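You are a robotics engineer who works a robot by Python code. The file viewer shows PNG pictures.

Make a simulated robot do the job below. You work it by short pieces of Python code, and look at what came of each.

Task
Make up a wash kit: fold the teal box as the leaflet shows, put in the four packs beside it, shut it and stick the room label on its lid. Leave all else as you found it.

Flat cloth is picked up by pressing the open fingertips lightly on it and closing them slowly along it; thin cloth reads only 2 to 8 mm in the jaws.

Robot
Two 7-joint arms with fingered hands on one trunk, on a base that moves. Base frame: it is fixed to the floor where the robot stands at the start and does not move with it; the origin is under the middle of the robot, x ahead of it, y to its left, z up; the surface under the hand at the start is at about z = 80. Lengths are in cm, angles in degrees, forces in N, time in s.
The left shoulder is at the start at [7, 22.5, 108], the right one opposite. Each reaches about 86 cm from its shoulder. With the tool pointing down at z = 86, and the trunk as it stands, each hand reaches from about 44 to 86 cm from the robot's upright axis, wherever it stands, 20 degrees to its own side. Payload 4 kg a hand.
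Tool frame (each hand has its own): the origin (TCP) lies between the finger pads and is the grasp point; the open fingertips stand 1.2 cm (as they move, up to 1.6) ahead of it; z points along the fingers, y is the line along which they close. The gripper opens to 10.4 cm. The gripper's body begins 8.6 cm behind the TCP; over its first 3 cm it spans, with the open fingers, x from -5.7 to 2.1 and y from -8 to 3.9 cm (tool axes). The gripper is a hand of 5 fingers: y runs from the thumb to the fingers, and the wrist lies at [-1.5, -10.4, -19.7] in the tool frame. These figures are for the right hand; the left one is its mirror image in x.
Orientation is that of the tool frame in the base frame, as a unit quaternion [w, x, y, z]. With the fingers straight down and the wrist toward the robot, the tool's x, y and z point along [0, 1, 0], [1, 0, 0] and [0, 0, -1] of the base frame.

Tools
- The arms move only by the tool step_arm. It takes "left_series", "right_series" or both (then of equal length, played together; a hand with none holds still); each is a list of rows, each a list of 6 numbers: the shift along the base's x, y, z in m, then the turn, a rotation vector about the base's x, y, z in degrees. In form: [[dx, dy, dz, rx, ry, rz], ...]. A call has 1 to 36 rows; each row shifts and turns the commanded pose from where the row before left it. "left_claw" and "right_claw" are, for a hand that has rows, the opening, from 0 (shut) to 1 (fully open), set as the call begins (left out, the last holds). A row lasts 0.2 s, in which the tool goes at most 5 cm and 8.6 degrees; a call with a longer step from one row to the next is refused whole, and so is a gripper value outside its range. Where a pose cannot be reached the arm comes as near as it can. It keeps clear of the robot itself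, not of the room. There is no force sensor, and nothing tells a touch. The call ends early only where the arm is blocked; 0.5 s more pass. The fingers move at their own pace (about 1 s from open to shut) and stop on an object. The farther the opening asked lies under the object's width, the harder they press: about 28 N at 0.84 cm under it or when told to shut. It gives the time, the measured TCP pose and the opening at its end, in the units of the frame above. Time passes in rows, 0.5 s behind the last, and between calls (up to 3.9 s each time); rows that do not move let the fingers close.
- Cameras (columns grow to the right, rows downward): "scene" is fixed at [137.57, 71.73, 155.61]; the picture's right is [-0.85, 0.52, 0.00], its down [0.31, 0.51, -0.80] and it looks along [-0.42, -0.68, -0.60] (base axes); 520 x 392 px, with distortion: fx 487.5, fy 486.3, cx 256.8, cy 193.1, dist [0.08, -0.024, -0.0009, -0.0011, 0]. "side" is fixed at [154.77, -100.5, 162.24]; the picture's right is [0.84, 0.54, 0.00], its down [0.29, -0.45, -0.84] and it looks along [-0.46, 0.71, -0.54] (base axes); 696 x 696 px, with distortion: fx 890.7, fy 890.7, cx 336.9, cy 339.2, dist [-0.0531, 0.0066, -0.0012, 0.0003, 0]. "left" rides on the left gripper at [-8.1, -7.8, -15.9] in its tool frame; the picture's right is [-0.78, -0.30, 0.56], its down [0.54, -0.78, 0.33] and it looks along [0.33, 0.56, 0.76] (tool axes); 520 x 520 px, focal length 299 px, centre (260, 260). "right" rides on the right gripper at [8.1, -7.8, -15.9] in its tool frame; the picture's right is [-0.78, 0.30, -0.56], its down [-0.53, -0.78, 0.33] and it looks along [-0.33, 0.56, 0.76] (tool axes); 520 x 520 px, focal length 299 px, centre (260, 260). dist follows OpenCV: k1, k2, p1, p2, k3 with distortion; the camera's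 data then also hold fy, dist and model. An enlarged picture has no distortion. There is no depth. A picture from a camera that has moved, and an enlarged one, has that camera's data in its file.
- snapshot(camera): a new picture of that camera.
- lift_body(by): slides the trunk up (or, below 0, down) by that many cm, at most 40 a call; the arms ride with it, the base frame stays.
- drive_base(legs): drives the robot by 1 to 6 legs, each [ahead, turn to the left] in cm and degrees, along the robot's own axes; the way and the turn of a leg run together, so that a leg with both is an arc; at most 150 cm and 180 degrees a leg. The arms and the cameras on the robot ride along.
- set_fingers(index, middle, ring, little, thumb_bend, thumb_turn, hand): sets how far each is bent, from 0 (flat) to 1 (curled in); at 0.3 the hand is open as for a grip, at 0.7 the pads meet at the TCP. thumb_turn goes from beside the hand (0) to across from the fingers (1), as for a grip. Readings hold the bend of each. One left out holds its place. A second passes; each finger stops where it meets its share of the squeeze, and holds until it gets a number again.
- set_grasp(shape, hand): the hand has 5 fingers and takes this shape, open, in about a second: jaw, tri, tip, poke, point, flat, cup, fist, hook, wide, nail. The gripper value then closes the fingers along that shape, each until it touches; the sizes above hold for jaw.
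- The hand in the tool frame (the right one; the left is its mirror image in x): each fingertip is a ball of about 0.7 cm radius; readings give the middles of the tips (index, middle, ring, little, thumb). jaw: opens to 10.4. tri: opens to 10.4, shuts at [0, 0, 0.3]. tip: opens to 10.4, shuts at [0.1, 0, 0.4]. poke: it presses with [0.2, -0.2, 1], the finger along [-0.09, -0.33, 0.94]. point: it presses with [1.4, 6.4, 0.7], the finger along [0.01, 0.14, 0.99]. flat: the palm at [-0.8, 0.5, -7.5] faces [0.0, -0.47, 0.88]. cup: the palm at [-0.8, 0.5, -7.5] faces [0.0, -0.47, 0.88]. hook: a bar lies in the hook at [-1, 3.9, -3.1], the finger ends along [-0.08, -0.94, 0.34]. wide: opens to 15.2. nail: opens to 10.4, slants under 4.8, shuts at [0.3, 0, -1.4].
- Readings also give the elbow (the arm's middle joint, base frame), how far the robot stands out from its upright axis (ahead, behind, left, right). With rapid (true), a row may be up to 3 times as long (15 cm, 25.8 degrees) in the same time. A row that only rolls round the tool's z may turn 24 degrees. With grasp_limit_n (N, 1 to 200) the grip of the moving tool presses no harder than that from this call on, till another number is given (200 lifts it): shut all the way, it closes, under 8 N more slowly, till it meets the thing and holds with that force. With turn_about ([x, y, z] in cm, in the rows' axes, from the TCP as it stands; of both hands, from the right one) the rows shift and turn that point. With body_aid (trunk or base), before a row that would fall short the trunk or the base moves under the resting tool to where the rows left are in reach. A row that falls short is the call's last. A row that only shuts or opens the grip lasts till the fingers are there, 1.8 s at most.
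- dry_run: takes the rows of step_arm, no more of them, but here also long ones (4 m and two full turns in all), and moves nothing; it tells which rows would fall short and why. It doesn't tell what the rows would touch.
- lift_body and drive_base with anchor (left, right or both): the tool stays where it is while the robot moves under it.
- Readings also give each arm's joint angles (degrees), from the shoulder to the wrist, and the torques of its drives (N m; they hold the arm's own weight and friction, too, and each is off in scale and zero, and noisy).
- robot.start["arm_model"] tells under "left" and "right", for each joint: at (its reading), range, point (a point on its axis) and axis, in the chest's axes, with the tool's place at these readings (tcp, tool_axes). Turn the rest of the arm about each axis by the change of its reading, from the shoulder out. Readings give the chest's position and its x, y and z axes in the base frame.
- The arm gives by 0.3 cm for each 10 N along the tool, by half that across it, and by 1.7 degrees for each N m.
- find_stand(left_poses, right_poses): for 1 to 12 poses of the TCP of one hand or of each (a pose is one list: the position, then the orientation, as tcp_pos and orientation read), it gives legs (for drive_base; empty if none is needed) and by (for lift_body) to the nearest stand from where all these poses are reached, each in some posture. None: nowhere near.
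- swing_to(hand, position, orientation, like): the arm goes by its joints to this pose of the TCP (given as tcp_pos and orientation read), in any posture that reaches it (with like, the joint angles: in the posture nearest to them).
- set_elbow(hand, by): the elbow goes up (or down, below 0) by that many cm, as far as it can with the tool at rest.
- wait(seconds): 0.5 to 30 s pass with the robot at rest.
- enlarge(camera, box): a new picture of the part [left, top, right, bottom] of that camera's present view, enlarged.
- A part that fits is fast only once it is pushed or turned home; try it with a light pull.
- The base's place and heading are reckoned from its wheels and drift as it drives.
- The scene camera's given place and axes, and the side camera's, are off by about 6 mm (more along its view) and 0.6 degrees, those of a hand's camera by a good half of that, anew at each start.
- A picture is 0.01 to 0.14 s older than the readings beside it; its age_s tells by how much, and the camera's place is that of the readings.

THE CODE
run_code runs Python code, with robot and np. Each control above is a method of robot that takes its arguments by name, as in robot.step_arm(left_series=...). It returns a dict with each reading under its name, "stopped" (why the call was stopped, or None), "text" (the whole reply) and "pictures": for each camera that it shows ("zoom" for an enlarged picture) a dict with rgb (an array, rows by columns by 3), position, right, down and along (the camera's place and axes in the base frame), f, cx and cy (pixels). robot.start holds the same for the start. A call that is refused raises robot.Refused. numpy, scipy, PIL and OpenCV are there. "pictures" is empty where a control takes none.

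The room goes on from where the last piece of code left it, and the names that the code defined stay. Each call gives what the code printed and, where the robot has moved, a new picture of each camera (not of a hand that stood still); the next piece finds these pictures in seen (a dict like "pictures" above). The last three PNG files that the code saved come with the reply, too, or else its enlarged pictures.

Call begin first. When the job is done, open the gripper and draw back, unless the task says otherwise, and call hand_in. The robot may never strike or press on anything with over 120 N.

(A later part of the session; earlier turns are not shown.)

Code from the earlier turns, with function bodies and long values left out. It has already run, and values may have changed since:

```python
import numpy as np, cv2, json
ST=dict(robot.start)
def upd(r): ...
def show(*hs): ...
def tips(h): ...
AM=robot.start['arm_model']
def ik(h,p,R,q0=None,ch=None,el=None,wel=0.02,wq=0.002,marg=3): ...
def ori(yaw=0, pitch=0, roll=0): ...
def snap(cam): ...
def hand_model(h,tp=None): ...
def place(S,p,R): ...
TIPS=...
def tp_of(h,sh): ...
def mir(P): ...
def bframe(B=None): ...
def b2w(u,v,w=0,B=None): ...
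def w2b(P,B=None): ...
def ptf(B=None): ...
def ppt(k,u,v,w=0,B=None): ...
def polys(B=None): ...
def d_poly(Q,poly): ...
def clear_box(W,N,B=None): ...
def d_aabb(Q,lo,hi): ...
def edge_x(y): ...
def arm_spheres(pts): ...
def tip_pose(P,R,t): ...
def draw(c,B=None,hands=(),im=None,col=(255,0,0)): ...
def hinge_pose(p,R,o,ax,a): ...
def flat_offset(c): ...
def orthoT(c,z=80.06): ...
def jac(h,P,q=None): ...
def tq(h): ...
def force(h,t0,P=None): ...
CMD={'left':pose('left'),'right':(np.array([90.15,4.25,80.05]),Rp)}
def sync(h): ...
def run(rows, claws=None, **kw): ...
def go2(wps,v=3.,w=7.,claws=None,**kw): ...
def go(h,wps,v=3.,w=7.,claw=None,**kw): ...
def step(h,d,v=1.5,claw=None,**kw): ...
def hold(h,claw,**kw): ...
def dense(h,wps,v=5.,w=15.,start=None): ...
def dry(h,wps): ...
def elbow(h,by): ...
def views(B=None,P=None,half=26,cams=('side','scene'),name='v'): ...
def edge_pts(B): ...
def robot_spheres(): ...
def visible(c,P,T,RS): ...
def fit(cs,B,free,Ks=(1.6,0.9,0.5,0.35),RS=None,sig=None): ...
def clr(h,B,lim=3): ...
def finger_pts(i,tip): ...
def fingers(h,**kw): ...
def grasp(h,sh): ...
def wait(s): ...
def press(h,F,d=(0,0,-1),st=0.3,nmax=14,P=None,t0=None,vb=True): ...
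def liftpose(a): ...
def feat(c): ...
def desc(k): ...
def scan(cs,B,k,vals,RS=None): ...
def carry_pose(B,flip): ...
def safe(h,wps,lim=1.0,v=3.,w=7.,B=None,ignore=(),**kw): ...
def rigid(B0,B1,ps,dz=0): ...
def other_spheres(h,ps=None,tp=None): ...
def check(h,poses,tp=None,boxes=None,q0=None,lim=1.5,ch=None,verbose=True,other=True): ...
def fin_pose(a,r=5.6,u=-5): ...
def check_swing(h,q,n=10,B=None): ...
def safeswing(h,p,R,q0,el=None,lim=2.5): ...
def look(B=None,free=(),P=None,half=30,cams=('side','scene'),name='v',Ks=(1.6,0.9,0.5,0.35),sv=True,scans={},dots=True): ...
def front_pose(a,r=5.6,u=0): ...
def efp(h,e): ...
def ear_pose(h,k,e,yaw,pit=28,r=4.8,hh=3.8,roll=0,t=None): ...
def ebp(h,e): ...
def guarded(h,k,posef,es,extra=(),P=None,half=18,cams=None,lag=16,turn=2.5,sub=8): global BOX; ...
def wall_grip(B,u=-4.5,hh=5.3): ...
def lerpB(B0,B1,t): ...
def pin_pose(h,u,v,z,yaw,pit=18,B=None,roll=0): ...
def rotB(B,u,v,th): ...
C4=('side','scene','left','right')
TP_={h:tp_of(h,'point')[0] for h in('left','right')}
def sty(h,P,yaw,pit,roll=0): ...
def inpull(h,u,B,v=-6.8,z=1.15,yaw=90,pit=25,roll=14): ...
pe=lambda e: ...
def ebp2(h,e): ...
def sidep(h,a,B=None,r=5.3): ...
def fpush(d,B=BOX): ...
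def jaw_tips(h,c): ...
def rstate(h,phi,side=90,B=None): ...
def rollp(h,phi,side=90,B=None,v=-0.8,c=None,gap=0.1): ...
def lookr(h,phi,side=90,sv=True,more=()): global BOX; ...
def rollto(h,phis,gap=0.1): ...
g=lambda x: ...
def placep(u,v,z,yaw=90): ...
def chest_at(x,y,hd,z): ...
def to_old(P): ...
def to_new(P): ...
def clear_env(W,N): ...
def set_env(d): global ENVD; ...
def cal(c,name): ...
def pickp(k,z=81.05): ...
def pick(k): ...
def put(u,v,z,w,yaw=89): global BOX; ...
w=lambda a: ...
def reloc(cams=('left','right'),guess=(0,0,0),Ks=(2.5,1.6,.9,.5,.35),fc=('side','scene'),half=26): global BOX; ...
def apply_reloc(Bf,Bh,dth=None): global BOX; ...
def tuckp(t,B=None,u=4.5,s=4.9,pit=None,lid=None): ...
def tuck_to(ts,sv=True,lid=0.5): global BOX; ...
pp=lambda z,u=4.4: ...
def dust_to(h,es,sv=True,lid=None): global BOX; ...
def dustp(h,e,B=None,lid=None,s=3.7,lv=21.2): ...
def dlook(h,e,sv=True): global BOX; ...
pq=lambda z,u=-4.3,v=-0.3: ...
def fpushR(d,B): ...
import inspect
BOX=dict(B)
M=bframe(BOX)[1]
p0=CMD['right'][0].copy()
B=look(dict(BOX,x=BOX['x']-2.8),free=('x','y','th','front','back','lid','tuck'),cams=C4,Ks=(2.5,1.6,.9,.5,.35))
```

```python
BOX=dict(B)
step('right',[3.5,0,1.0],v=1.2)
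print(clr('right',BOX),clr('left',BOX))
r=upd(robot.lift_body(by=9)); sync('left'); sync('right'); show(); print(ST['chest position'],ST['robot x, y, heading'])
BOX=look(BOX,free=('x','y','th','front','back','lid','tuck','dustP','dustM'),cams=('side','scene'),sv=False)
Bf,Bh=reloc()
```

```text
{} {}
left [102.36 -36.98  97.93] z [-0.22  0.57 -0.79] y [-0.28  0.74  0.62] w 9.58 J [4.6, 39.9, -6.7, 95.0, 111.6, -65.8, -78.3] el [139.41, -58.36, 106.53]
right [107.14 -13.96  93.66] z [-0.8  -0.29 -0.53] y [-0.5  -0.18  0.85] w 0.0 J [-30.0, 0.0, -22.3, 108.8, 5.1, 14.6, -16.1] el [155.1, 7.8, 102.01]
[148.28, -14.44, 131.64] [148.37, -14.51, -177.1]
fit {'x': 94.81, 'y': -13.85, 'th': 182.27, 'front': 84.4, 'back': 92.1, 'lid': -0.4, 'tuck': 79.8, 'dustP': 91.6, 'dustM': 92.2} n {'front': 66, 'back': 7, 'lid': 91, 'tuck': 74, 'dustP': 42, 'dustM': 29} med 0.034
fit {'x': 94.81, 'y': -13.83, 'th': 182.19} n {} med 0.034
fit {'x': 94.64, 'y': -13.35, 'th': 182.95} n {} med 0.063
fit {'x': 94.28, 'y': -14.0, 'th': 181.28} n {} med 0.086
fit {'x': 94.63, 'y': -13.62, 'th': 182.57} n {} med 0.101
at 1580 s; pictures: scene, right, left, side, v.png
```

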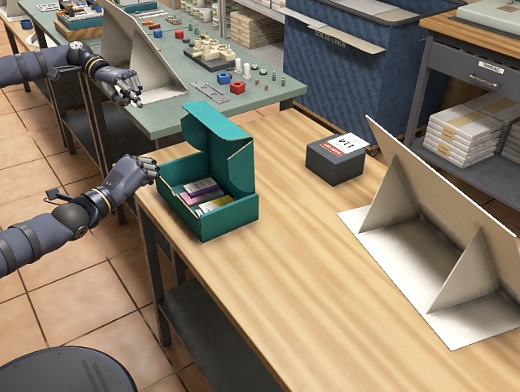

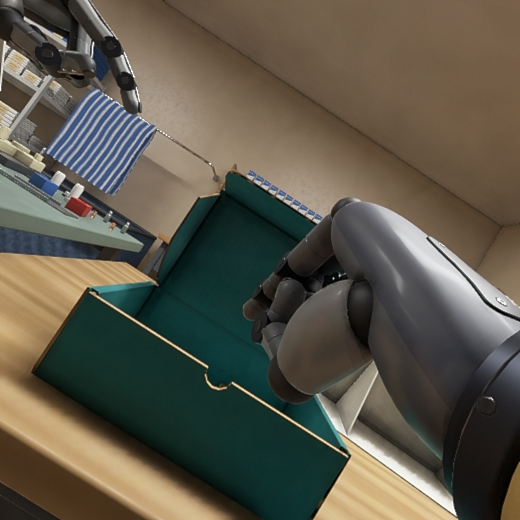

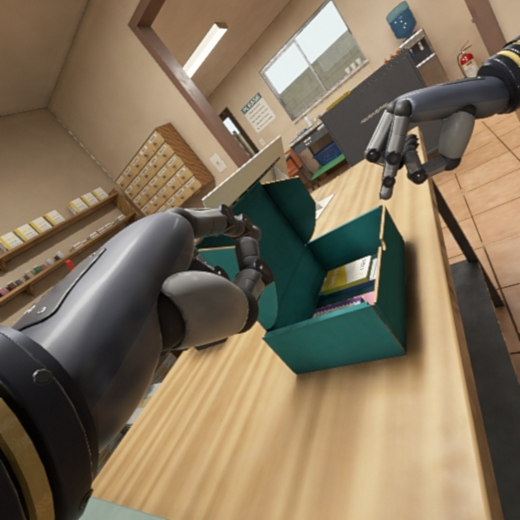

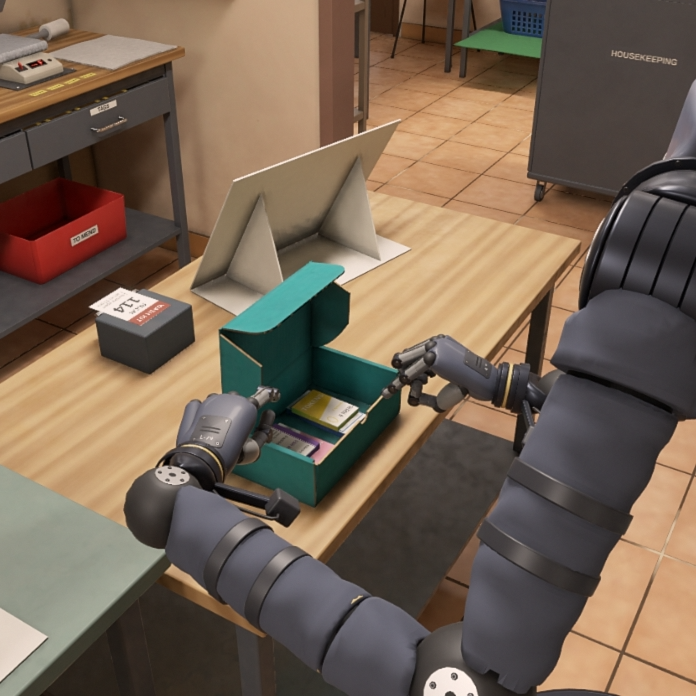

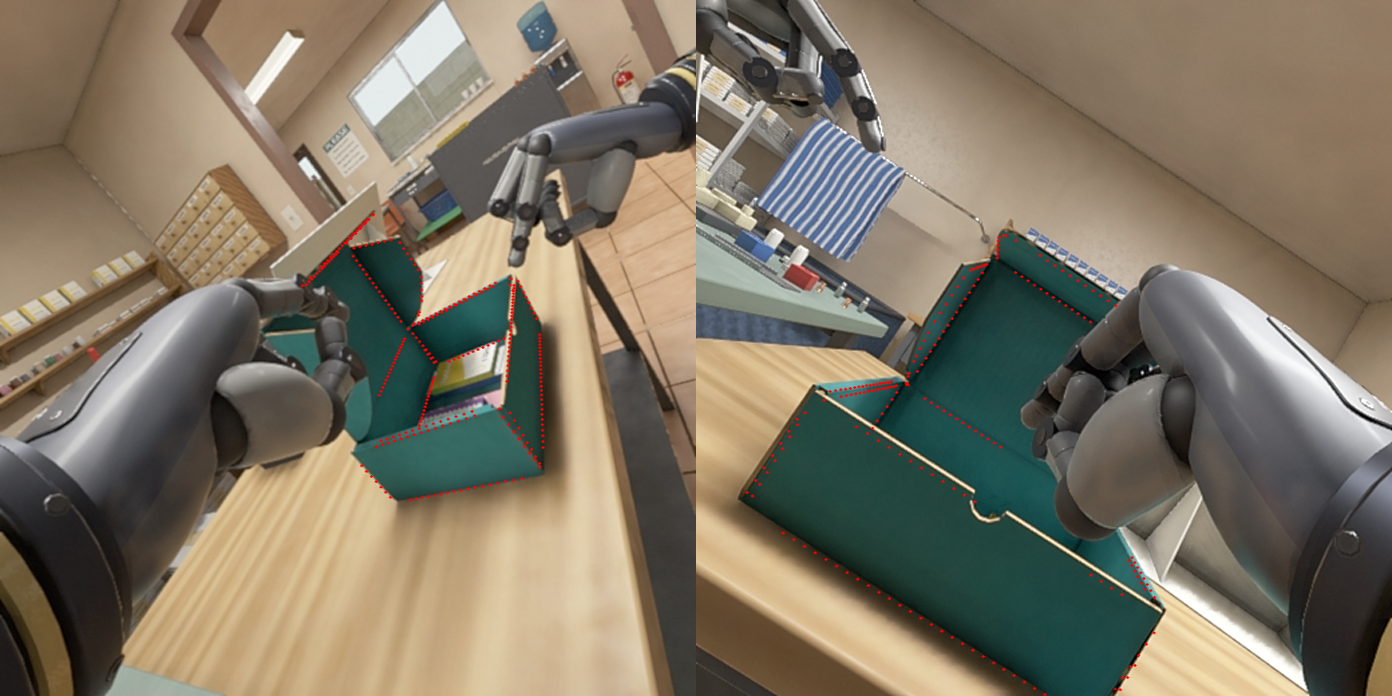

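```python
BOX=dict(BOX,x=94.7,y=-13.75,th=182.3,tuck=78.5,back=91.8,lid=0.2)
def lidB(al,B=None,t=None):
    B=dict(B or BOX); B['lid']=al-(B['back']-90)
    if t is not None: B['tuck']=t
    return B
def lidp(al,claw=1.0,d=12.5,pit=None,u=0.,B=None,off=0.):
    Bq=lidB(al,B); P=ppt('lid',u,15.25+d,-0.825-off,Bq)
    pit=np.interp(al,[0,20,62,90],[0,5,36,36]) if pit is None else pit
    return tip_pose(P,ori(Bq['th']-180,pit),[0,0.72+5.1*claw,0.4])
def tuck_state(B,P):
    R,t=ptf(B)['tuck']; q=R.T@(P-t); return np.array([q[0],q[1]-30.15,q[2]])
q=[-33,3,-12,100,0,-50,0]
for al,c in [(2,1),(10,1),(20,1),(30,.9),(40,.8),(50,.75),(62,.7),(62,.6),(62,.5),(62,.45),(66,.45)]:
    Bq=lidB(al); p,R=lidp(al,c)
    res=check('right',[(p,R)],tp=jaw_tips('right',c),boxes=[Bq],q0=q,lim=1.0); q=res[0][0]
    th=p+R@jaw_tips('right',c)[4]
    ts=[t for t in np.arange(60,125,.5) if tuck_state(lidB(al,t=t),th)[2]<=-0.825]
    t=max(ts[0],78.5); Bt=lidB(al,t=t)
    print('   al',al,'claw',c,'thumb',w2b(th,BOX).round(1),'t>=',ts[0],'s',tuck_state(Bt,th)[1].round(1),'tip',w2b(ppt('tuck',0,36.95,-.125,Bt),BOX).round(2))
print(w2b(ppt('front',0,-15.15,.125,BOX),BOX))
```

```text
0 [ 92.7 -13.8 100.4] ik 0.0 [ 20 -20 -15 102 -23 -89  10] el [128.  -5. 103.] {'lid': (-0.66, 'index2'), 'tuck': (-0.59, 'index2')}
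   al 2 claw 1 thumb [-0.  -3.8 20.1] t>= 105.0 s 10.9 tip [ 0.    0.4  20.57]
0 [ 94.4 -13.8 100.1] ik 0.0 [ 16 -19 -17 106 -25 -88  11] el [131.  -4. 102.] {'lid': (-0.46, 'index2'), 'tuck': (-0.44, 'index2')}
   al 10 claw 1 thumb [ 0.  -5.5 19.6] t>= 98.5 s 10.7 tip [-0.   -1.61 20.18]
0 [ 96.6 -13.7  99.5] ik 0.0 [ 10 -18 -20 111 -26 -85  12] el [133.  -4. 101.] {'lid': (-0.2, 'index2'), 'tuck': (-0.14, 'index2')}
   al 20 claw 1 thumb [ 0.  -7.6 18.7] t>= 90.5 s 10.4 tip [ 0.   -4.05 19.28]
0 [ 98.  -13.6  98. ] ik 0.0 [  2 -14 -25 115 -29 -75  16] el [138.  -2. 100.] {'lid': (-0.01, 'index2'), 'tuck': (0.08, 'index2')}
   al 30 claw 0.9 thumb [ 0.  -8.5 16.6] t>= 89.5 s 9.3 tip [ 0.   -5.97 17.21]
0 [ 99.3 -13.6  96.4] ik 0.0 [ -5 -11 -28 117 -34 -63  22] el [142.   1.  99.] {'lid': (0.02, 'middle3'), 'tuck': (0.57, 'index2')}
   al 40 claw 0.8 thumb [ 0.  -9.  14.5] t>= 88.5 s 8.2 tip [-0.   -7.51 14.83]
0 [100.5 -13.5  94.5] ik 0.0 [-12  -8 -29 115 -42 -50  30] el [145.   2.  99.] {'lid': (0.02, 'middle3'), 'tuck': (0.04, 'thumb3')}
   al 50 claw 0.75 thumb [-0.  -9.7 12.2] t>= 87.0 s 7.6 tip [-0.   -8.68 12.24]
0 [101.6 -13.5  91.9] ik 0.0 [-19  -7 -28 110 -60 -33  47] el [149.   3. 100.] {'lid': (0.02, 'middle3'), 'tuck': (-0.59, 'thumb3')}
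   al 62 claw 0.7 thumb [  0.  -10.2   9.2] t>= 85.0 s 6.9 tip [ 0.   -9.5   8.91]
0 [101.2 -13.5  92.2] ik 0.0 [-18  -7 -28 110 -59 -34  46] el [149.   3. 100.] {'lid': (0.02, 'middle3'), 'tuck': (-0.63, 'thumb3')}
   al 62 claw 0.6 thumb [ 0.  -9.4  9.8] t>= 88.5 s 5.9 tip [ 0.   -9.15  8.68]
0 [100.8 -13.5  92.5] ik 0.0 [-17  -7 -28 110 -58 -35  45] el [148.   3. 100.] {'lid': (0.02, 'middle3'), 'tuck': (-0.39, 'thumb3')}
   al 62 claw 0.5 thumb [-0.  -8.6 10.4] t>= 93.0 s 5.0 tip [ 0.   -8.68  8.43]
0 [100.6 -13.5  92.7] ik 0.0 [-16  -7 -28 110 -57 -35  45] el [148.   3. 100.] {'lid': (0.02, 'middle3'), 'tuck': (-0.52, 'thumb3')}
   al 62 claw 0.45 thumb [ 0.  -8.1 10.7] t>= 96.0 s 4.5 tip [ 0.   -8.36  8.28]
0 [101.  -13.5  91.9] ik 0.0 [-17  -7 -28 109 -59 -34  47] el [149.   3. 100.] {'lid': (0.01, 'middle3'), 'tuck': (-0.65, 'thumb3')}
   al 66 claw 0.45 thumb [-0.  -8.6  9.9] t>= 91.5 s 4.3 tip [-0.   -8.87  7.37]
[ 0.   -8.3   7.43]
at 1580 s; pictures: none, as the robot has not moved
```

```python
grasp('right','jaw'); sync('right')
p1,R1=lidp(2,1,d=13,pit=4,off=1.6)
pa=CMD['right'][0]+np.array([1,0,12.])
wps=[(pa,ori(14,45)),(p1+np.array([6,0,9.]),ori(5,18)),(p1+np.array([0,0,6.]),R1)]
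res=check('right',dense('right',wps,4,12),boxes=[BOX]*30,lim=2.5)
```

```text
0 [107.4 -14.   96.7] ik 0.0 [-33  -4 -22 117   4   5 -18] el [157.   6. 103.] {}
1 [107.7 -14.   99.7] ik 0.0 [-36  -9 -22 125   1  -5 -20] el [158.   3. 104.] {}
2 [107.9 -14.  102.7] ik 0.0 [-38 -14 -24 131  -3 -14 -22] el [159.  -0. 105.] {}
3 [108.2 -14.  105.7] ik 0.0 [-39 -20 -27 137 -10 -23 -22] el [159.  -4. 107.] {}
4 [104.5 -13.9 107. ] ik 0.0 [-23 -20 -29 137 -27 -47  -4] el [151.  -4. 103.] {}
5 [100.8 -13.9 108.3] ik 0.0 [ -5 -20 -28 132 -31 -70   3] el [142.  -4. 101.] {}
6 [ 97.1 -13.9 109.6] ik 0.0 [ 12 -20 -25 124 -29 -87   7] el [133.  -5. 102.] {}
7 [ 94.1 -13.9 108.1] ik 0.0 [ 20 -20 -20 114 -26 -92   8] el [129.  -5. 103.] {}
8 [ 91.1 -13.9 106.6] ik 0.0 [ 27 -20 -16 104 -23 -95  10] el [125.  -5. 105.] {'tuck': (2.44, 'thumb3')}
at 1581 s; pictures: scene, right, side
```

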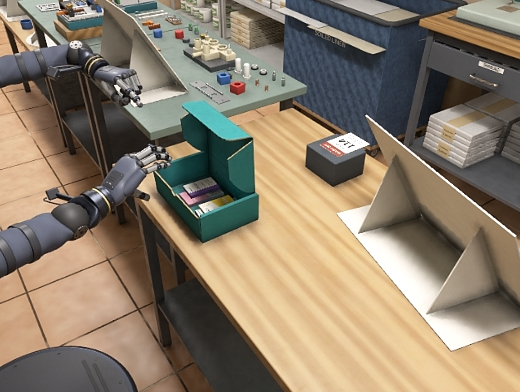

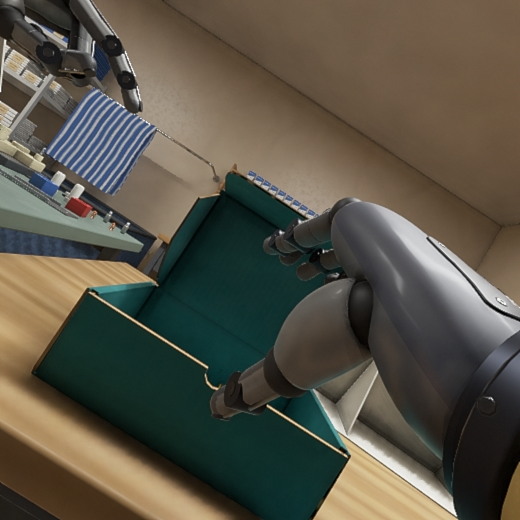

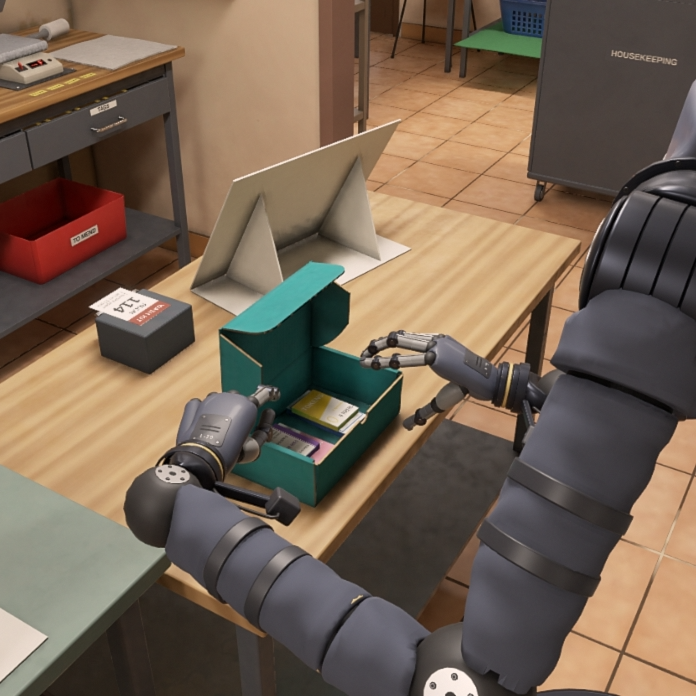

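```python
print(AM['right']['lo'],AM['right']['hi'])
p1,R1=lidp(2,1,d=13,pit=8,off=1.8)
wps=[(CMD['right'][0]+np.array([-1,0,5.]),ori(14,40)),(p1+np.array([8,0,7.]),ori(5,22)),(p1+np.array([0,0,5.5]),R1)]
res=check('right',dense('right',wps,4,12),boxes=[BOX]*30,lim=2.5)
dry('right',wps)
```

```text
[ -66.  -23. -147.    2. -164. -115. -172.] [170. 147. 147. 144. 164. 115. 172.]
0 [106.7 -14.   96.2] ik 0.0 [-33  -9 -20 119   1  -4 -19] el [157.   3. 103.] {}
1 [106.2 -14.   98.7] ik 0.0 [-34 -20 -20 127  -6 -21 -22] el [157.  -3. 105.] {}
2 [103.7 -13.9 101.5] ik 0.0 [-25 -20 -24 130 -24 -39  -5] el [152.  -4. 103.] {}
3 [101.3 -13.9 104.4] ik 0.0 [-12 -20 -27 129 -30 -58   2] el [146.  -4. 101.] {}
4 [ 98.9 -13.9 107.2] ik 0.0 [  2 -20 -27 127 -32 -76   6] el [138.  -5. 101.] {}
5 [ 96.2 -13.9 106.7] ik 0.0 [  9 -20 -23 120 -29 -82   8] el [134.  -5. 102.] {}
6 [ 93.6 -13.9 106.2] ik 0.0 [ 17 -20 -20 113 -27 -86   9] el [130.  -5. 103.] {}
7 [ 90.9 -13.9 105.7] ik 0.0 [ 23 -20 -17 105 -24 -89  10] el [127.  -5. 104.] {'tuck': (1.41, 'thumb3')}
['every row is in reach']
at 1581 s; pictures: scene, side
```

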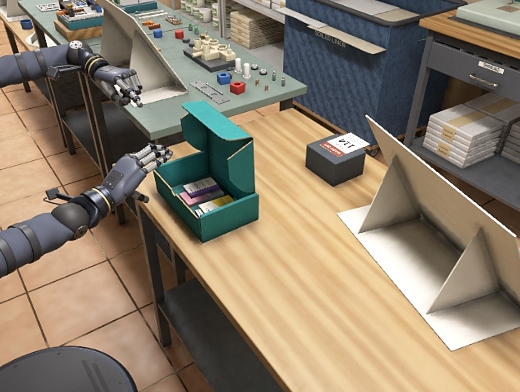

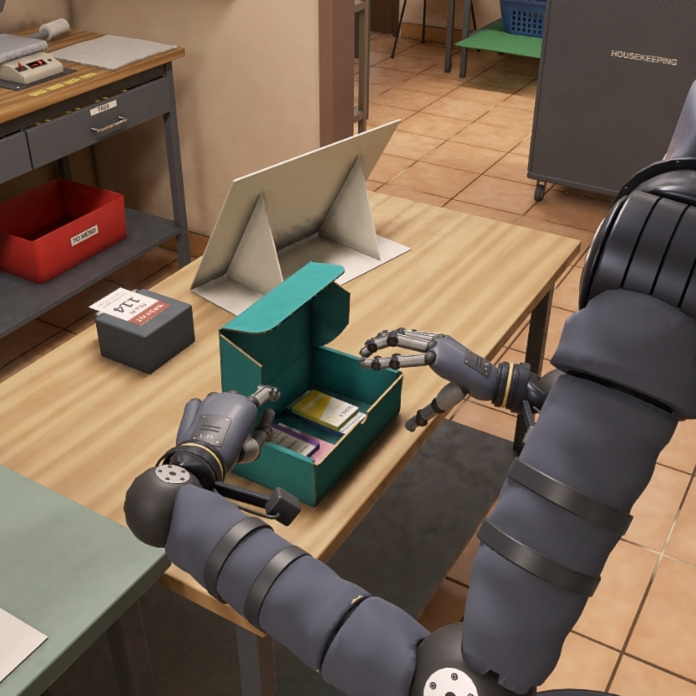

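```python
p1,R1=lidp(2,1,d=13,pit=6,off=1.4)
wps=[(CMD['right'][0]+np.array([-1,0,5.]),ori(14,40)),(p1+np.array([8,0,8.]),ori(5,22)),(p1+np.array([0,0,6]),R1)]
safe('right',wps,v=2.0,w=5,ignore=('packs',))
show('right'); print(ST['chest position'])
B=look(BOX,free=('x','y','th','back','lid','tuck'),cams=C4,P=b2w(0,3,14),half=24)
print(np.array([w2b(t,B) for t in tips('right')]).round(1))
```

```text
TXT ["right hand out of reach, approached as far as the arm can: row 15 (row 15: the arm would meet the robot's body; short by 0.8 cm and 2.0 degrees)"]
Traceback (most recent call last):
  File "code50", line 11, in safe
    return go(h,wps,v=v,w=w,**kw)
  File "code36", line 29, in go
    def go(h,wps,v=3.,w=7.,claw=None,**kw): return go2({h:wps},v,w,None if claw is None else {h:claw},**kw)
                                                   ~~~^^^^^^^^^^^^^^^^^^^^^^^^^^^^^^^^^^^^^^^^^^^^^^^^^^^^^
  File "code36", line 28, in go2
    return run(rows,claws,**kw)
  File "code36", line 15, in run
    raise Short(str(t)+str(r['stopped']))
Short: ["right hand out of reach, approached as far as the arm can: row 15 (row 15: the arm would meet the robot's body; short by 0.8 cm and 2.0 degrees)"]None
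at 1586 s; pictures: scene, right, side
```

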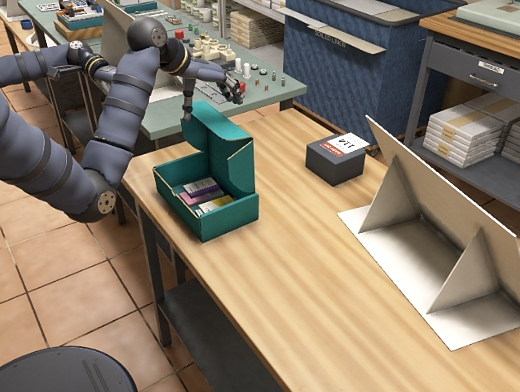

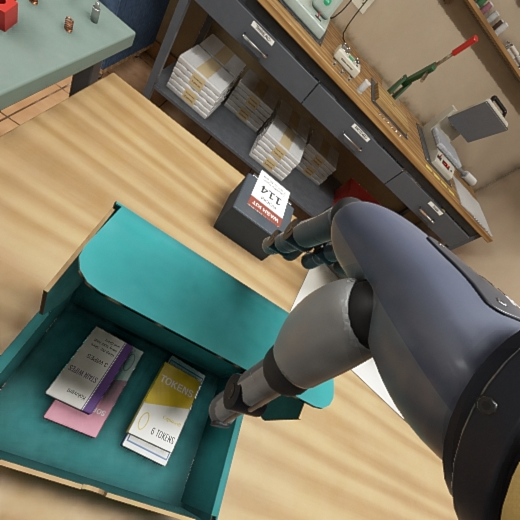

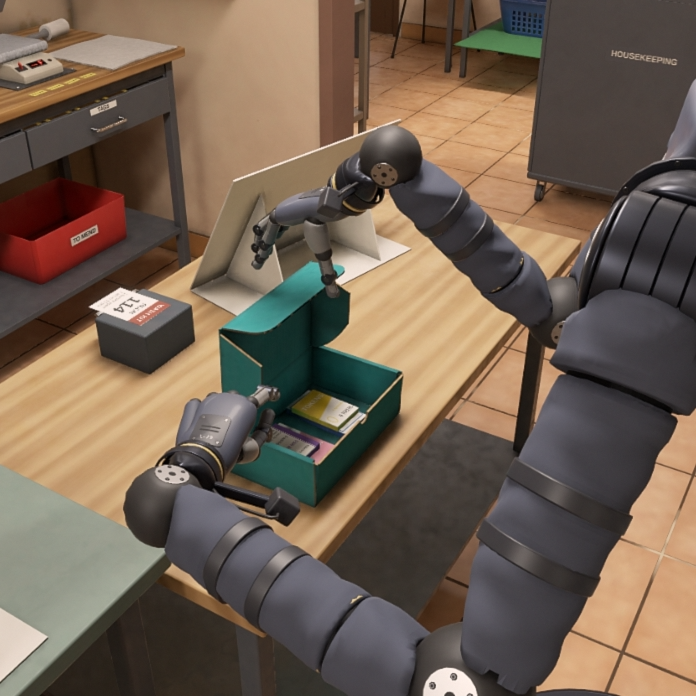

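```python
show('right'); print(ST['chest position'])
elbow('right',5); sync('right'); show('right')
safe('right',[(p1+np.array([0,0,6]),R1)],v=1.5,w=4,ignore=('packs',))
show('right'); print(ST['chest position'])
B=look(BOX,free=('x','y','th','back','lid','tuck'),cams=C4,P=b2w(0,3,14),half=24)
print(np.array([w2b(t,B) for t in tips('right')]).round(1))
```

```text
right [ 92.15 -13.83 106.58] z [-0.13 -0.   -0.99] y [-0.99 -0.05  0.13] w 10.29 J [27.1, -9.6, -25.5, 108.2, 164.1, 95.8, -159.4] el [123.93, 0.77, 103.7]
[148.26, -14.33, 131.72]
right [ 92.12 -13.83 106.57] z [-0.13 -0.   -0.99] y [-0.99 -0.05  0.13] w 10.29 J [27.0, -9.5, -25.6, 108.3, 164.0, 95.7, -159.3] el [124.3, 0.81, 103.86]
TXT ["right hand out of reach, approached as far as the arm can: row 1 (row 1: the arm would meet the robot's body; short by 0.8 cm and 2.0 degrees)"]
Traceback (most recent call last):
  File "code50", line 11, in safe
    return go(h,wps,v=v,w=w,**kw)
  File "code36", line 29, in go
    def go(h,wps,v=3.,w=7.,claw=None,**kw): return go2({h:wps},v,w,None if claw is None else {h:claw},**kw)
                                                   ~~~^^^^^^^^^^^^^^^^^^^^^^^^^^^^^^^^^^^^^^^^^^^^^^^^^^^^^
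  File "code36", line 28, in go2
    return run(rows,claws,**kw)
  File "code36", line 15, in run
    raise Short(str(t)+str(r['stopped']))
Short: ["right hand out of reach, approached as far as the arm can: row 1 (row 1: the arm would meet the robot's body; short by 0.8 cm and 2.0 degrees)"]None
at 1587 s; pictures: scene, side
```

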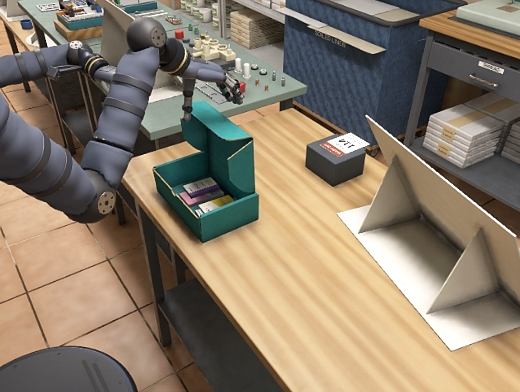

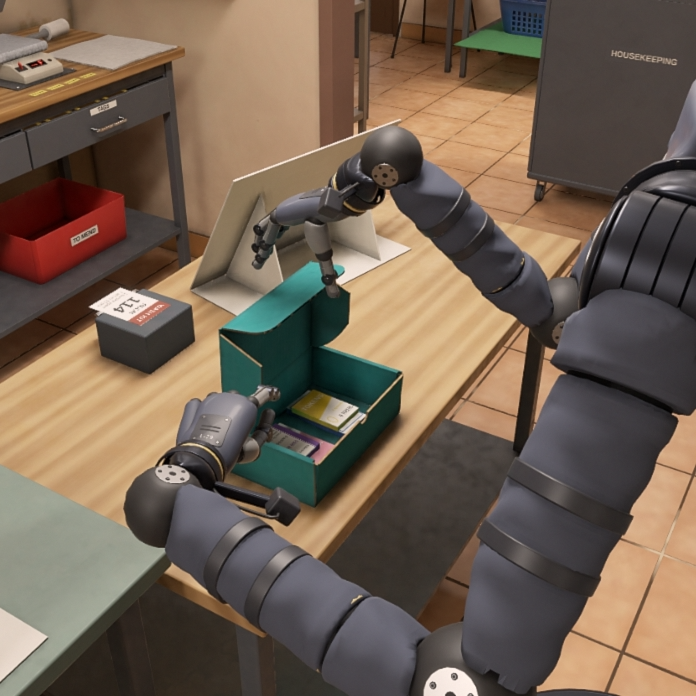

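```python
r=upd(robot.lift_body(by=4)); sync('left'); sync('right')
wps=[(np.array([96,-8,118.]),ori(8,50)),(np.array([95,-6,124.]),ori(10,72))]
res=check('right',dense('right',wps,4,12),boxes=[BOX]*30,lim=2.5)
q,e,pts=ik('right',*wps[-1],q0=[10,-5,-25,110,-20,-30,10]); print(q.round(),e,pts[3])
```

```text
0 [ 93.1 -12.3 112.4] ik 0.0 [  20   -7  -27  118  161   88 -161] el [127.   2. 106.] {}
1 [ 94.1 -10.9 114.3] ik 0.0 [  15   -2  -28  125  159   78 -159] el [130.   5. 104.] {}
2 [ 95.   -9.4 116.1] ik 0.0 [   9    3  -29  131  157   67 -157] el [133.   8. 103.] {}
3 [ 96.  -8. 118.] ik 0.0 [   3    8  -28  134  152   53 -153] el [137.  11. 103.] {}
4 [ 95.5  -7.  121. ] ik 0.0 [   0    9  -25  134  148   39 -148] el [138.  12. 103.] {}
5 [ 95.  -6. 124.] ik 0.0 [  -2    7  -20  132  143   24 -144] el [139.  11. 103.] {}
[ -5.  -2. -15. 132. -20. -19.  13.] 0.0004888031293932578 [141.13   6.33 102.75]
at 1588 s; pictures: scene, right, left, side
```

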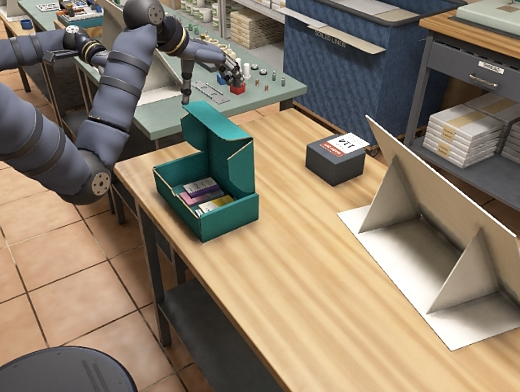

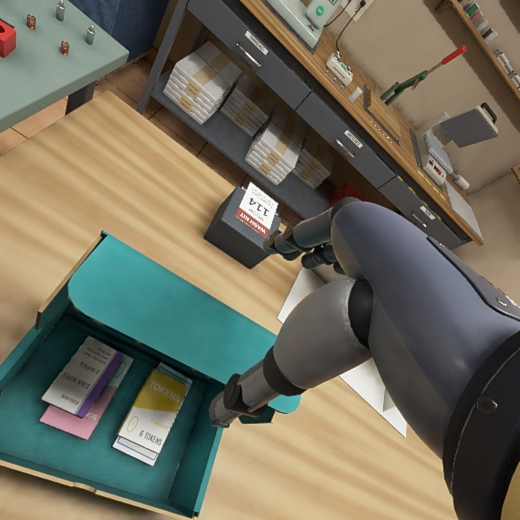

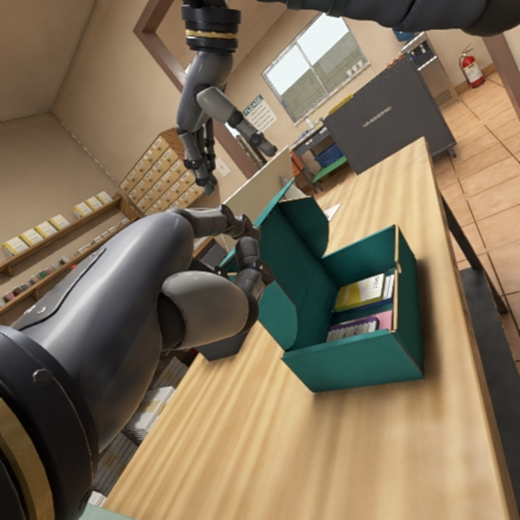

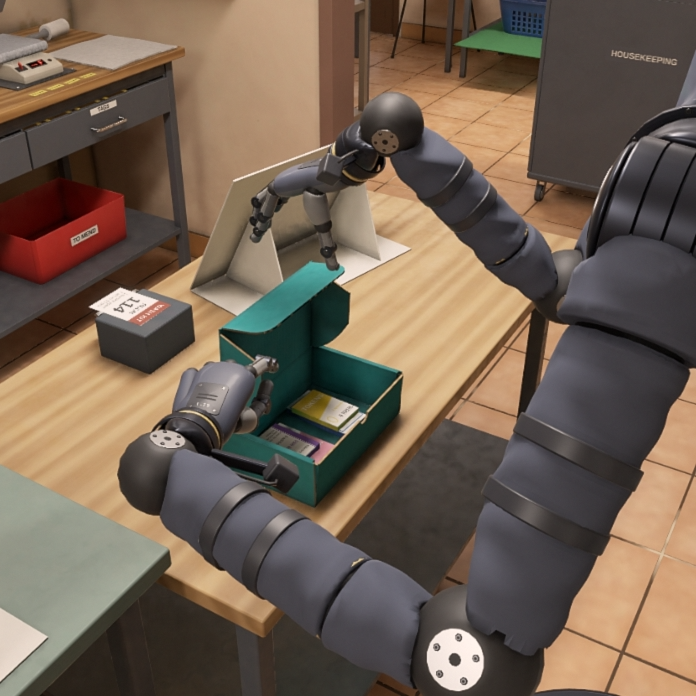

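```python
safe('right',wps,v=2.5,w=6,ignore=('packs',)); show('right')
safeswing('right',*wps[-1],q0=[-3,3,-20,132,-25,-20,15])
```

```text
right [ 95.11  -5.84 123.87] z [-0.94 -0.17 -0.31] y [-0.3  -0.06  0.95] w 10.29 J [5.9, 23.3, -31.7, 132.2, 127.0, 37.9, -117.7] el [134.81, 19.74, 105.2]
swing [ -4.  -0. -16. 132. -24. -20.  18.] 0.0 [140.84   7.19 102.71] {}
right [ 94.96  -5.94 124.  ] z [-0.94 -0.17 -0.31] y [-0.3  -0.06  0.95] w 10.29 J [62.0, 48.2, -95.3, 132.0, -51.9, -81.8, 99.4] el [118.45, 30.07, 124.43]
at 1596 s; pictures: scene, right, side
```

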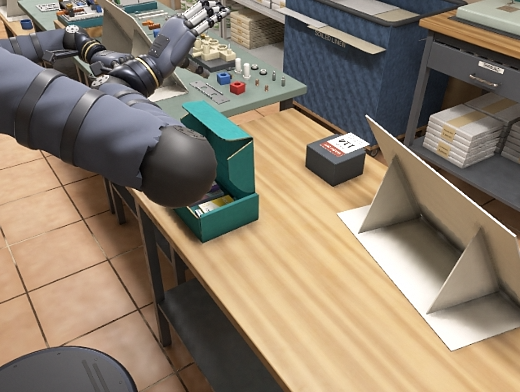

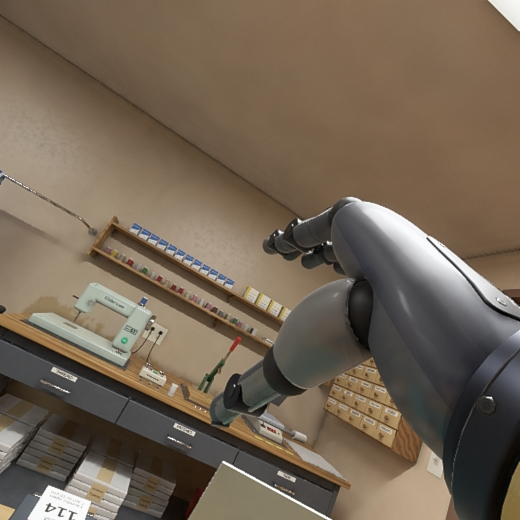

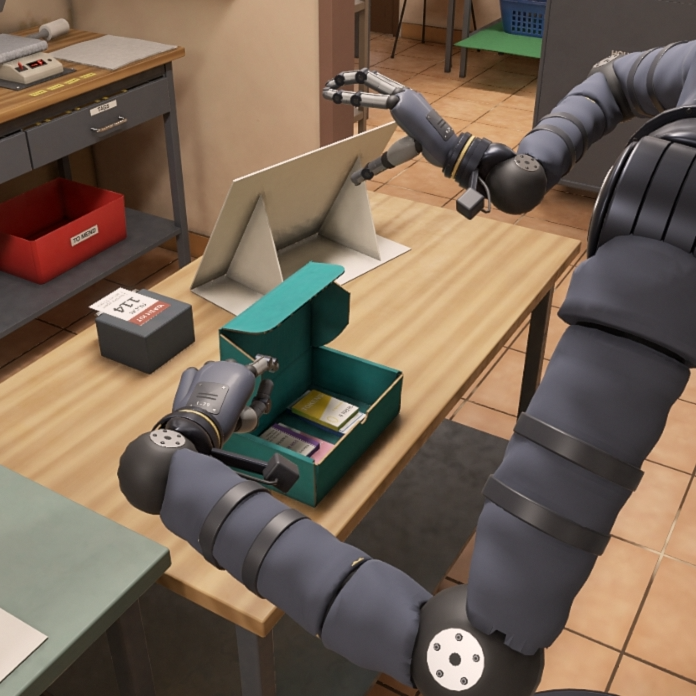

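```python
elbow('right',-18); sync('right'); show('right')
wps=[(p1+np.array([4,3,14.]),ori(6,35)),(p1+np.array([0,0,6]),R1)]
res=check('right',dense('right',wps,4,12),boxes=[BOX]*30,lim=2.5)
```

```text
right [ 94.98  -5.99 124.  ] z [-0.94 -0.17 -0.31] y [-0.31 -0.06  0.95] w 10.29 J [10.2, 28.8, -36.9, 132.1, -54.6, -43.4, 68.2] el [132.64, 22.43, 106.96]
0 [ 95.1  -7.2 121.6] ik 0.0 [ 14  28 -40 133 -43 -53  59] el [131.  21. 107.] {}
1 [ 95.1  -8.4 119.2] ik 0.0 [ 17  25 -43 133 -34 -62  52] el [130.  20. 107.] {}
2 [ 95.2  -9.7 116.8] ik 0.0 [ 19  21 -44 131 -27 -71  47] el [128.  18. 107.] {}
3 [ 95.3 -10.9 114.4] ik 0.0 [ 22  17 -44 128 -21 -79  44] el [127.  15. 107.] {}
4 [ 94.  -11.9 111.7] ik 0.0 [ 25  13 -42 122 -14 -85  41] el [125.  13. 107.] {}
5 [ 92.6 -12.9 109.1] ik 0.0 [ 29   8 -40 113  -8 -89  40] el [123.  10. 108.] {}
6 [ 91.3 -13.9 106.4] ik 0.0 [ 33   4 -38 103  -3 -92  38] el [121.   8. 109.] {}
at 1598 s; pictures: scene, side
```

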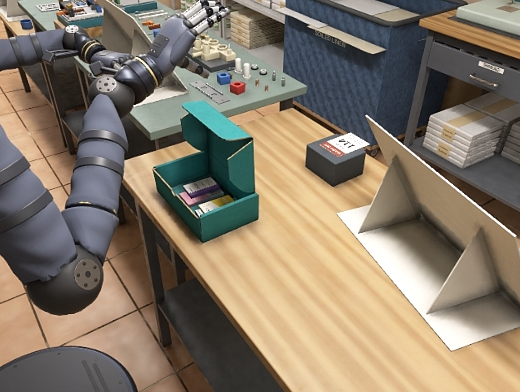

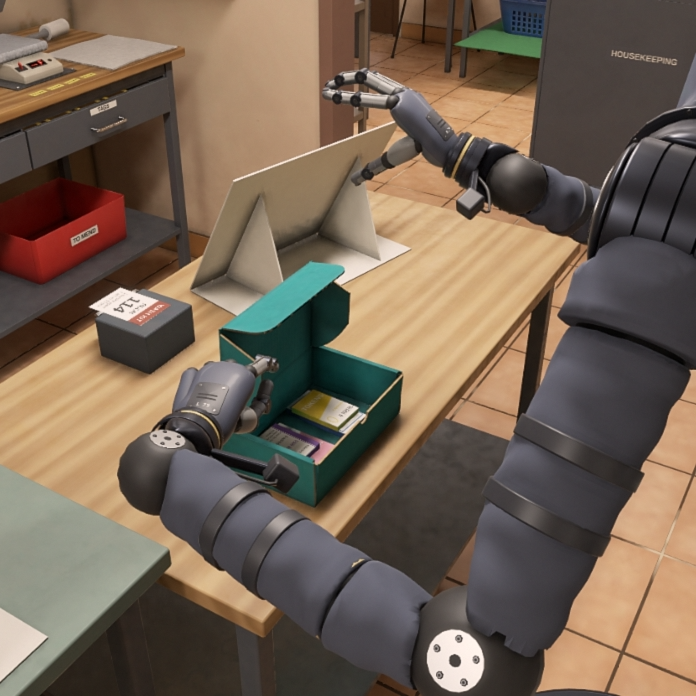

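```python
p1,R1=lidp(2,1,d=13,pit=10,off=1.7)
wps=[(p1+np.array([4,3,14.]),ori(6,35)),(p1+np.array([0,0,6]),R1)]
safe('right',wps,v=2.0,w=5,ignore=('packs',))
show('right'); print(ST['chest position'])
B=look(BOX,free=('x','y','th','back','lid','tuck'),cams=C4,P=b2w(0,3,14),half=24)
print(np.array([w2b(t,B) for t in tips('right')]).round(1))
res=check('right',dense('right',[(p1,R1)],1.5,12),boxes=[B]*30,lim=2.5)
```

```text
right [ 91.06 -13.87 105.89] z [-0.17 -0.01 -0.99] y [-0.98 -0.03  0.17] w 10.29 J [36.5, 11.6, -47.4, 104.4, -0.4, -89.4, 49.0] el [119.33, 12.02, 110.3]
[148.26, -14.25, 135.67]
fit {'x': 94.79, 'y': -13.79, 'th': 182.24, 'back': 91.5, 'lid': 0.5, 'tuck': 78.6} n {'back': 14, 'lid': 130, 'tuck': 89} med 0.067
[[-0.4  9.1 26.4]
 [ 1.2  9.6 26.5]
 [ 2.9  9.6 27. ]
 [ 4.3  9.  28.7]
 [-0.  -2.2 24.6]]
0 [ 91.  -13.9 104.5] ik 0.0 [ 36  12 -48 103  -1 -87  49] el [120.  12. 110.] {'tuck': (1.57, 'thumb3')}
1 [ 91.  -13.9 103. ] ik 0.0 [ 34  12 -49 102  -2 -85  50] el [121.  12. 110.] {'lid': (1.68, 'index3'), 'tuck': (1.68, 'index3')}
2 [ 91.  -13.9 101.5] ik 0.0 [ 33  12 -49 101  -3 -83  51] el [121.  13. 109.] {'lid': (1.01, 'index2'), 'tuck': (1.01, 'index2')}
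3 [ 91.  -13.9 100. ] ik 0.0 [ 32  13 -50  99  -4 -81  52] el [122.  13. 109.] {'lid': (0.23, 'index2'), 'tuck': (0.23, 'index2')}
at 1601 s; pictures: scene, right, side, v.png
```

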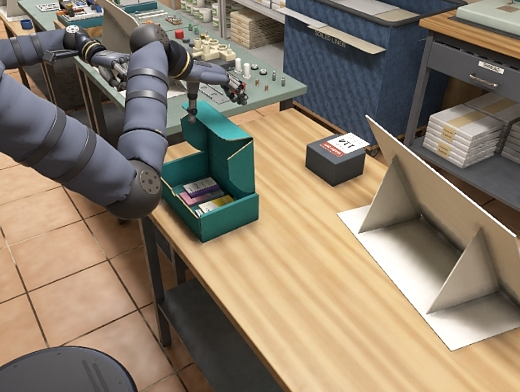

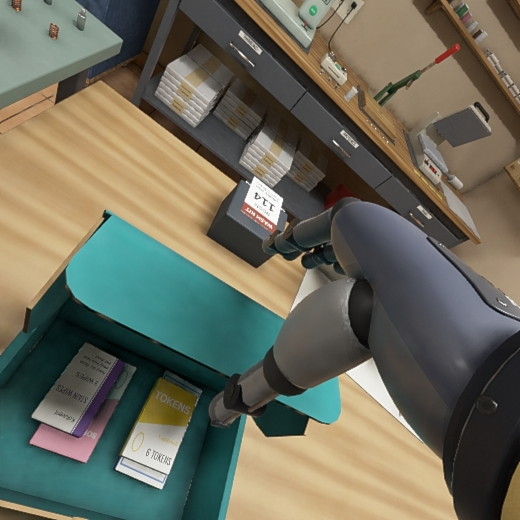

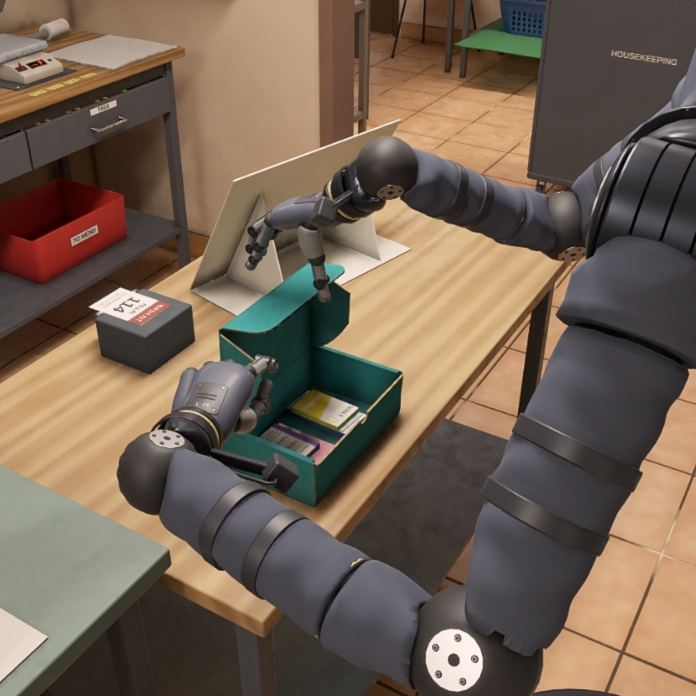

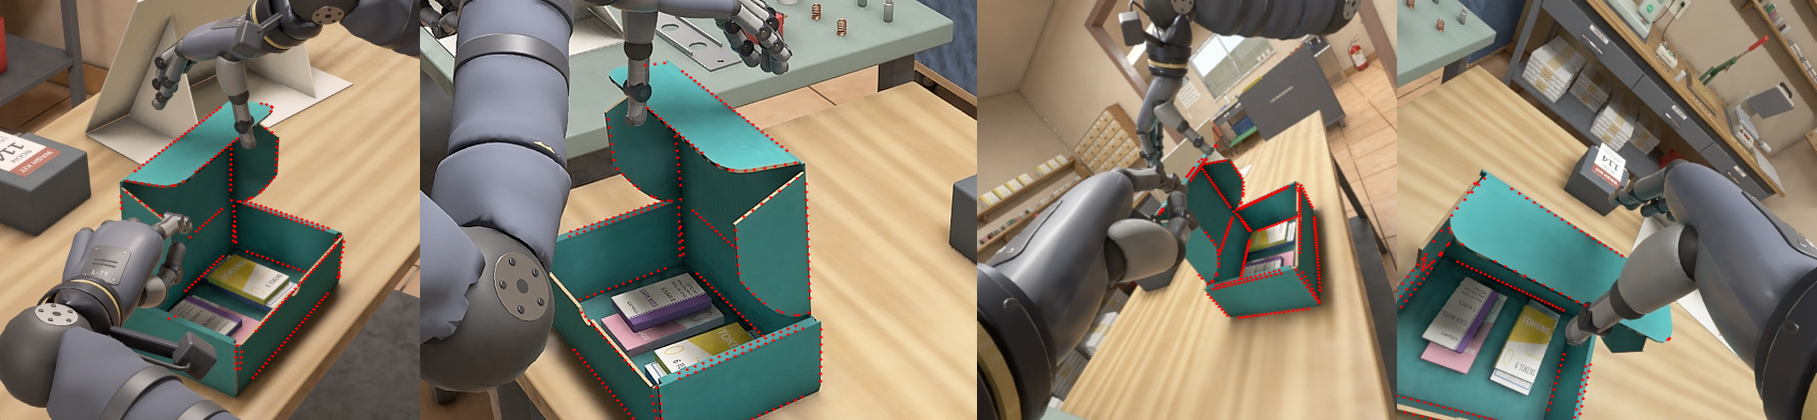

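```python
BOX=dict(BOX,x=B['x'],y=B['y'],th=B['th'])
def lidpath(al,claw=1.0,**kw):
    return lidp(al,claw,d=np.interp(al,[0,20,45],[13,12.8,12.5]),pit=np.interp(al,[0,20,62,90],[10,12,36,36]),off=np.interp(al,[0,20,40],[0.9,0.45,0]),**kw)
def llook(al,t=None,fr=('x','y','th','back','lid','tuck','front'),sc=True,half=20):
    global BOX
    Bq=lidB(al,t=t)
    sc={'lid':(Bq['lid']-8,Bq['lid']+8)} if sc else {}
    BOX=look(Bq,list(fr),P=b2w(0,0,9),half=half,cams=C4,scans=sc,Ks=(1.2,.7,.35))
    print('alpha %.1f'%(BOX['back']-90+BOX['lid']),'tips',np.array([w2b(t,BOX) for t in tips('right')]).round(1).tolist(),'tucktip',w2b(ppt('tuck',0,36.95,-.125,BOX),BOX).round(2),'wall',w2b(ppt('front',0,-15.15,.125,BOX),BOX).round(2))
go('right',[(p1,R1)],v=1.2)
go('right',[lidpath(a) for a in (3,8,14,20)],v=0.7,w=3)
show('right'); llook(20)
```

```text
right [ 96.31 -13.77  99.28] z [-0.21 -0.01 -0.98] y [-0.98 -0.03  0.21] w 10.36 J [25.2, 15.0, -52.7, 109.0, -10.8, -83.4, 55.5] el [125.03, 13.88, 106.86]
scan lid 17.200000000000003 10.3 next 2.7
fit {'x': 96.2, 'y': -13.73, 'th': 183.0, 'back': 92.6, 'lid': 11.8, 'tuck': 80.2, 'front': 87.6} n {'back': 9, 'lid': 90, 'tuck': 90, 'front': 152} med 0.072
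alpha 14.4 tips [[-0.5, 5.8, 20.2], [1.2, 5.8, 20.1], [2.8, 5.7, 20.6], [4.3, 5.0, 22.3], [-0.2, -5.9, 17.8]] tucktip [-0.   -3.14 21.55] wall [ 0.   -7.89  7.45]
at 1606 s; pictures: scene, right, side, v.png
```

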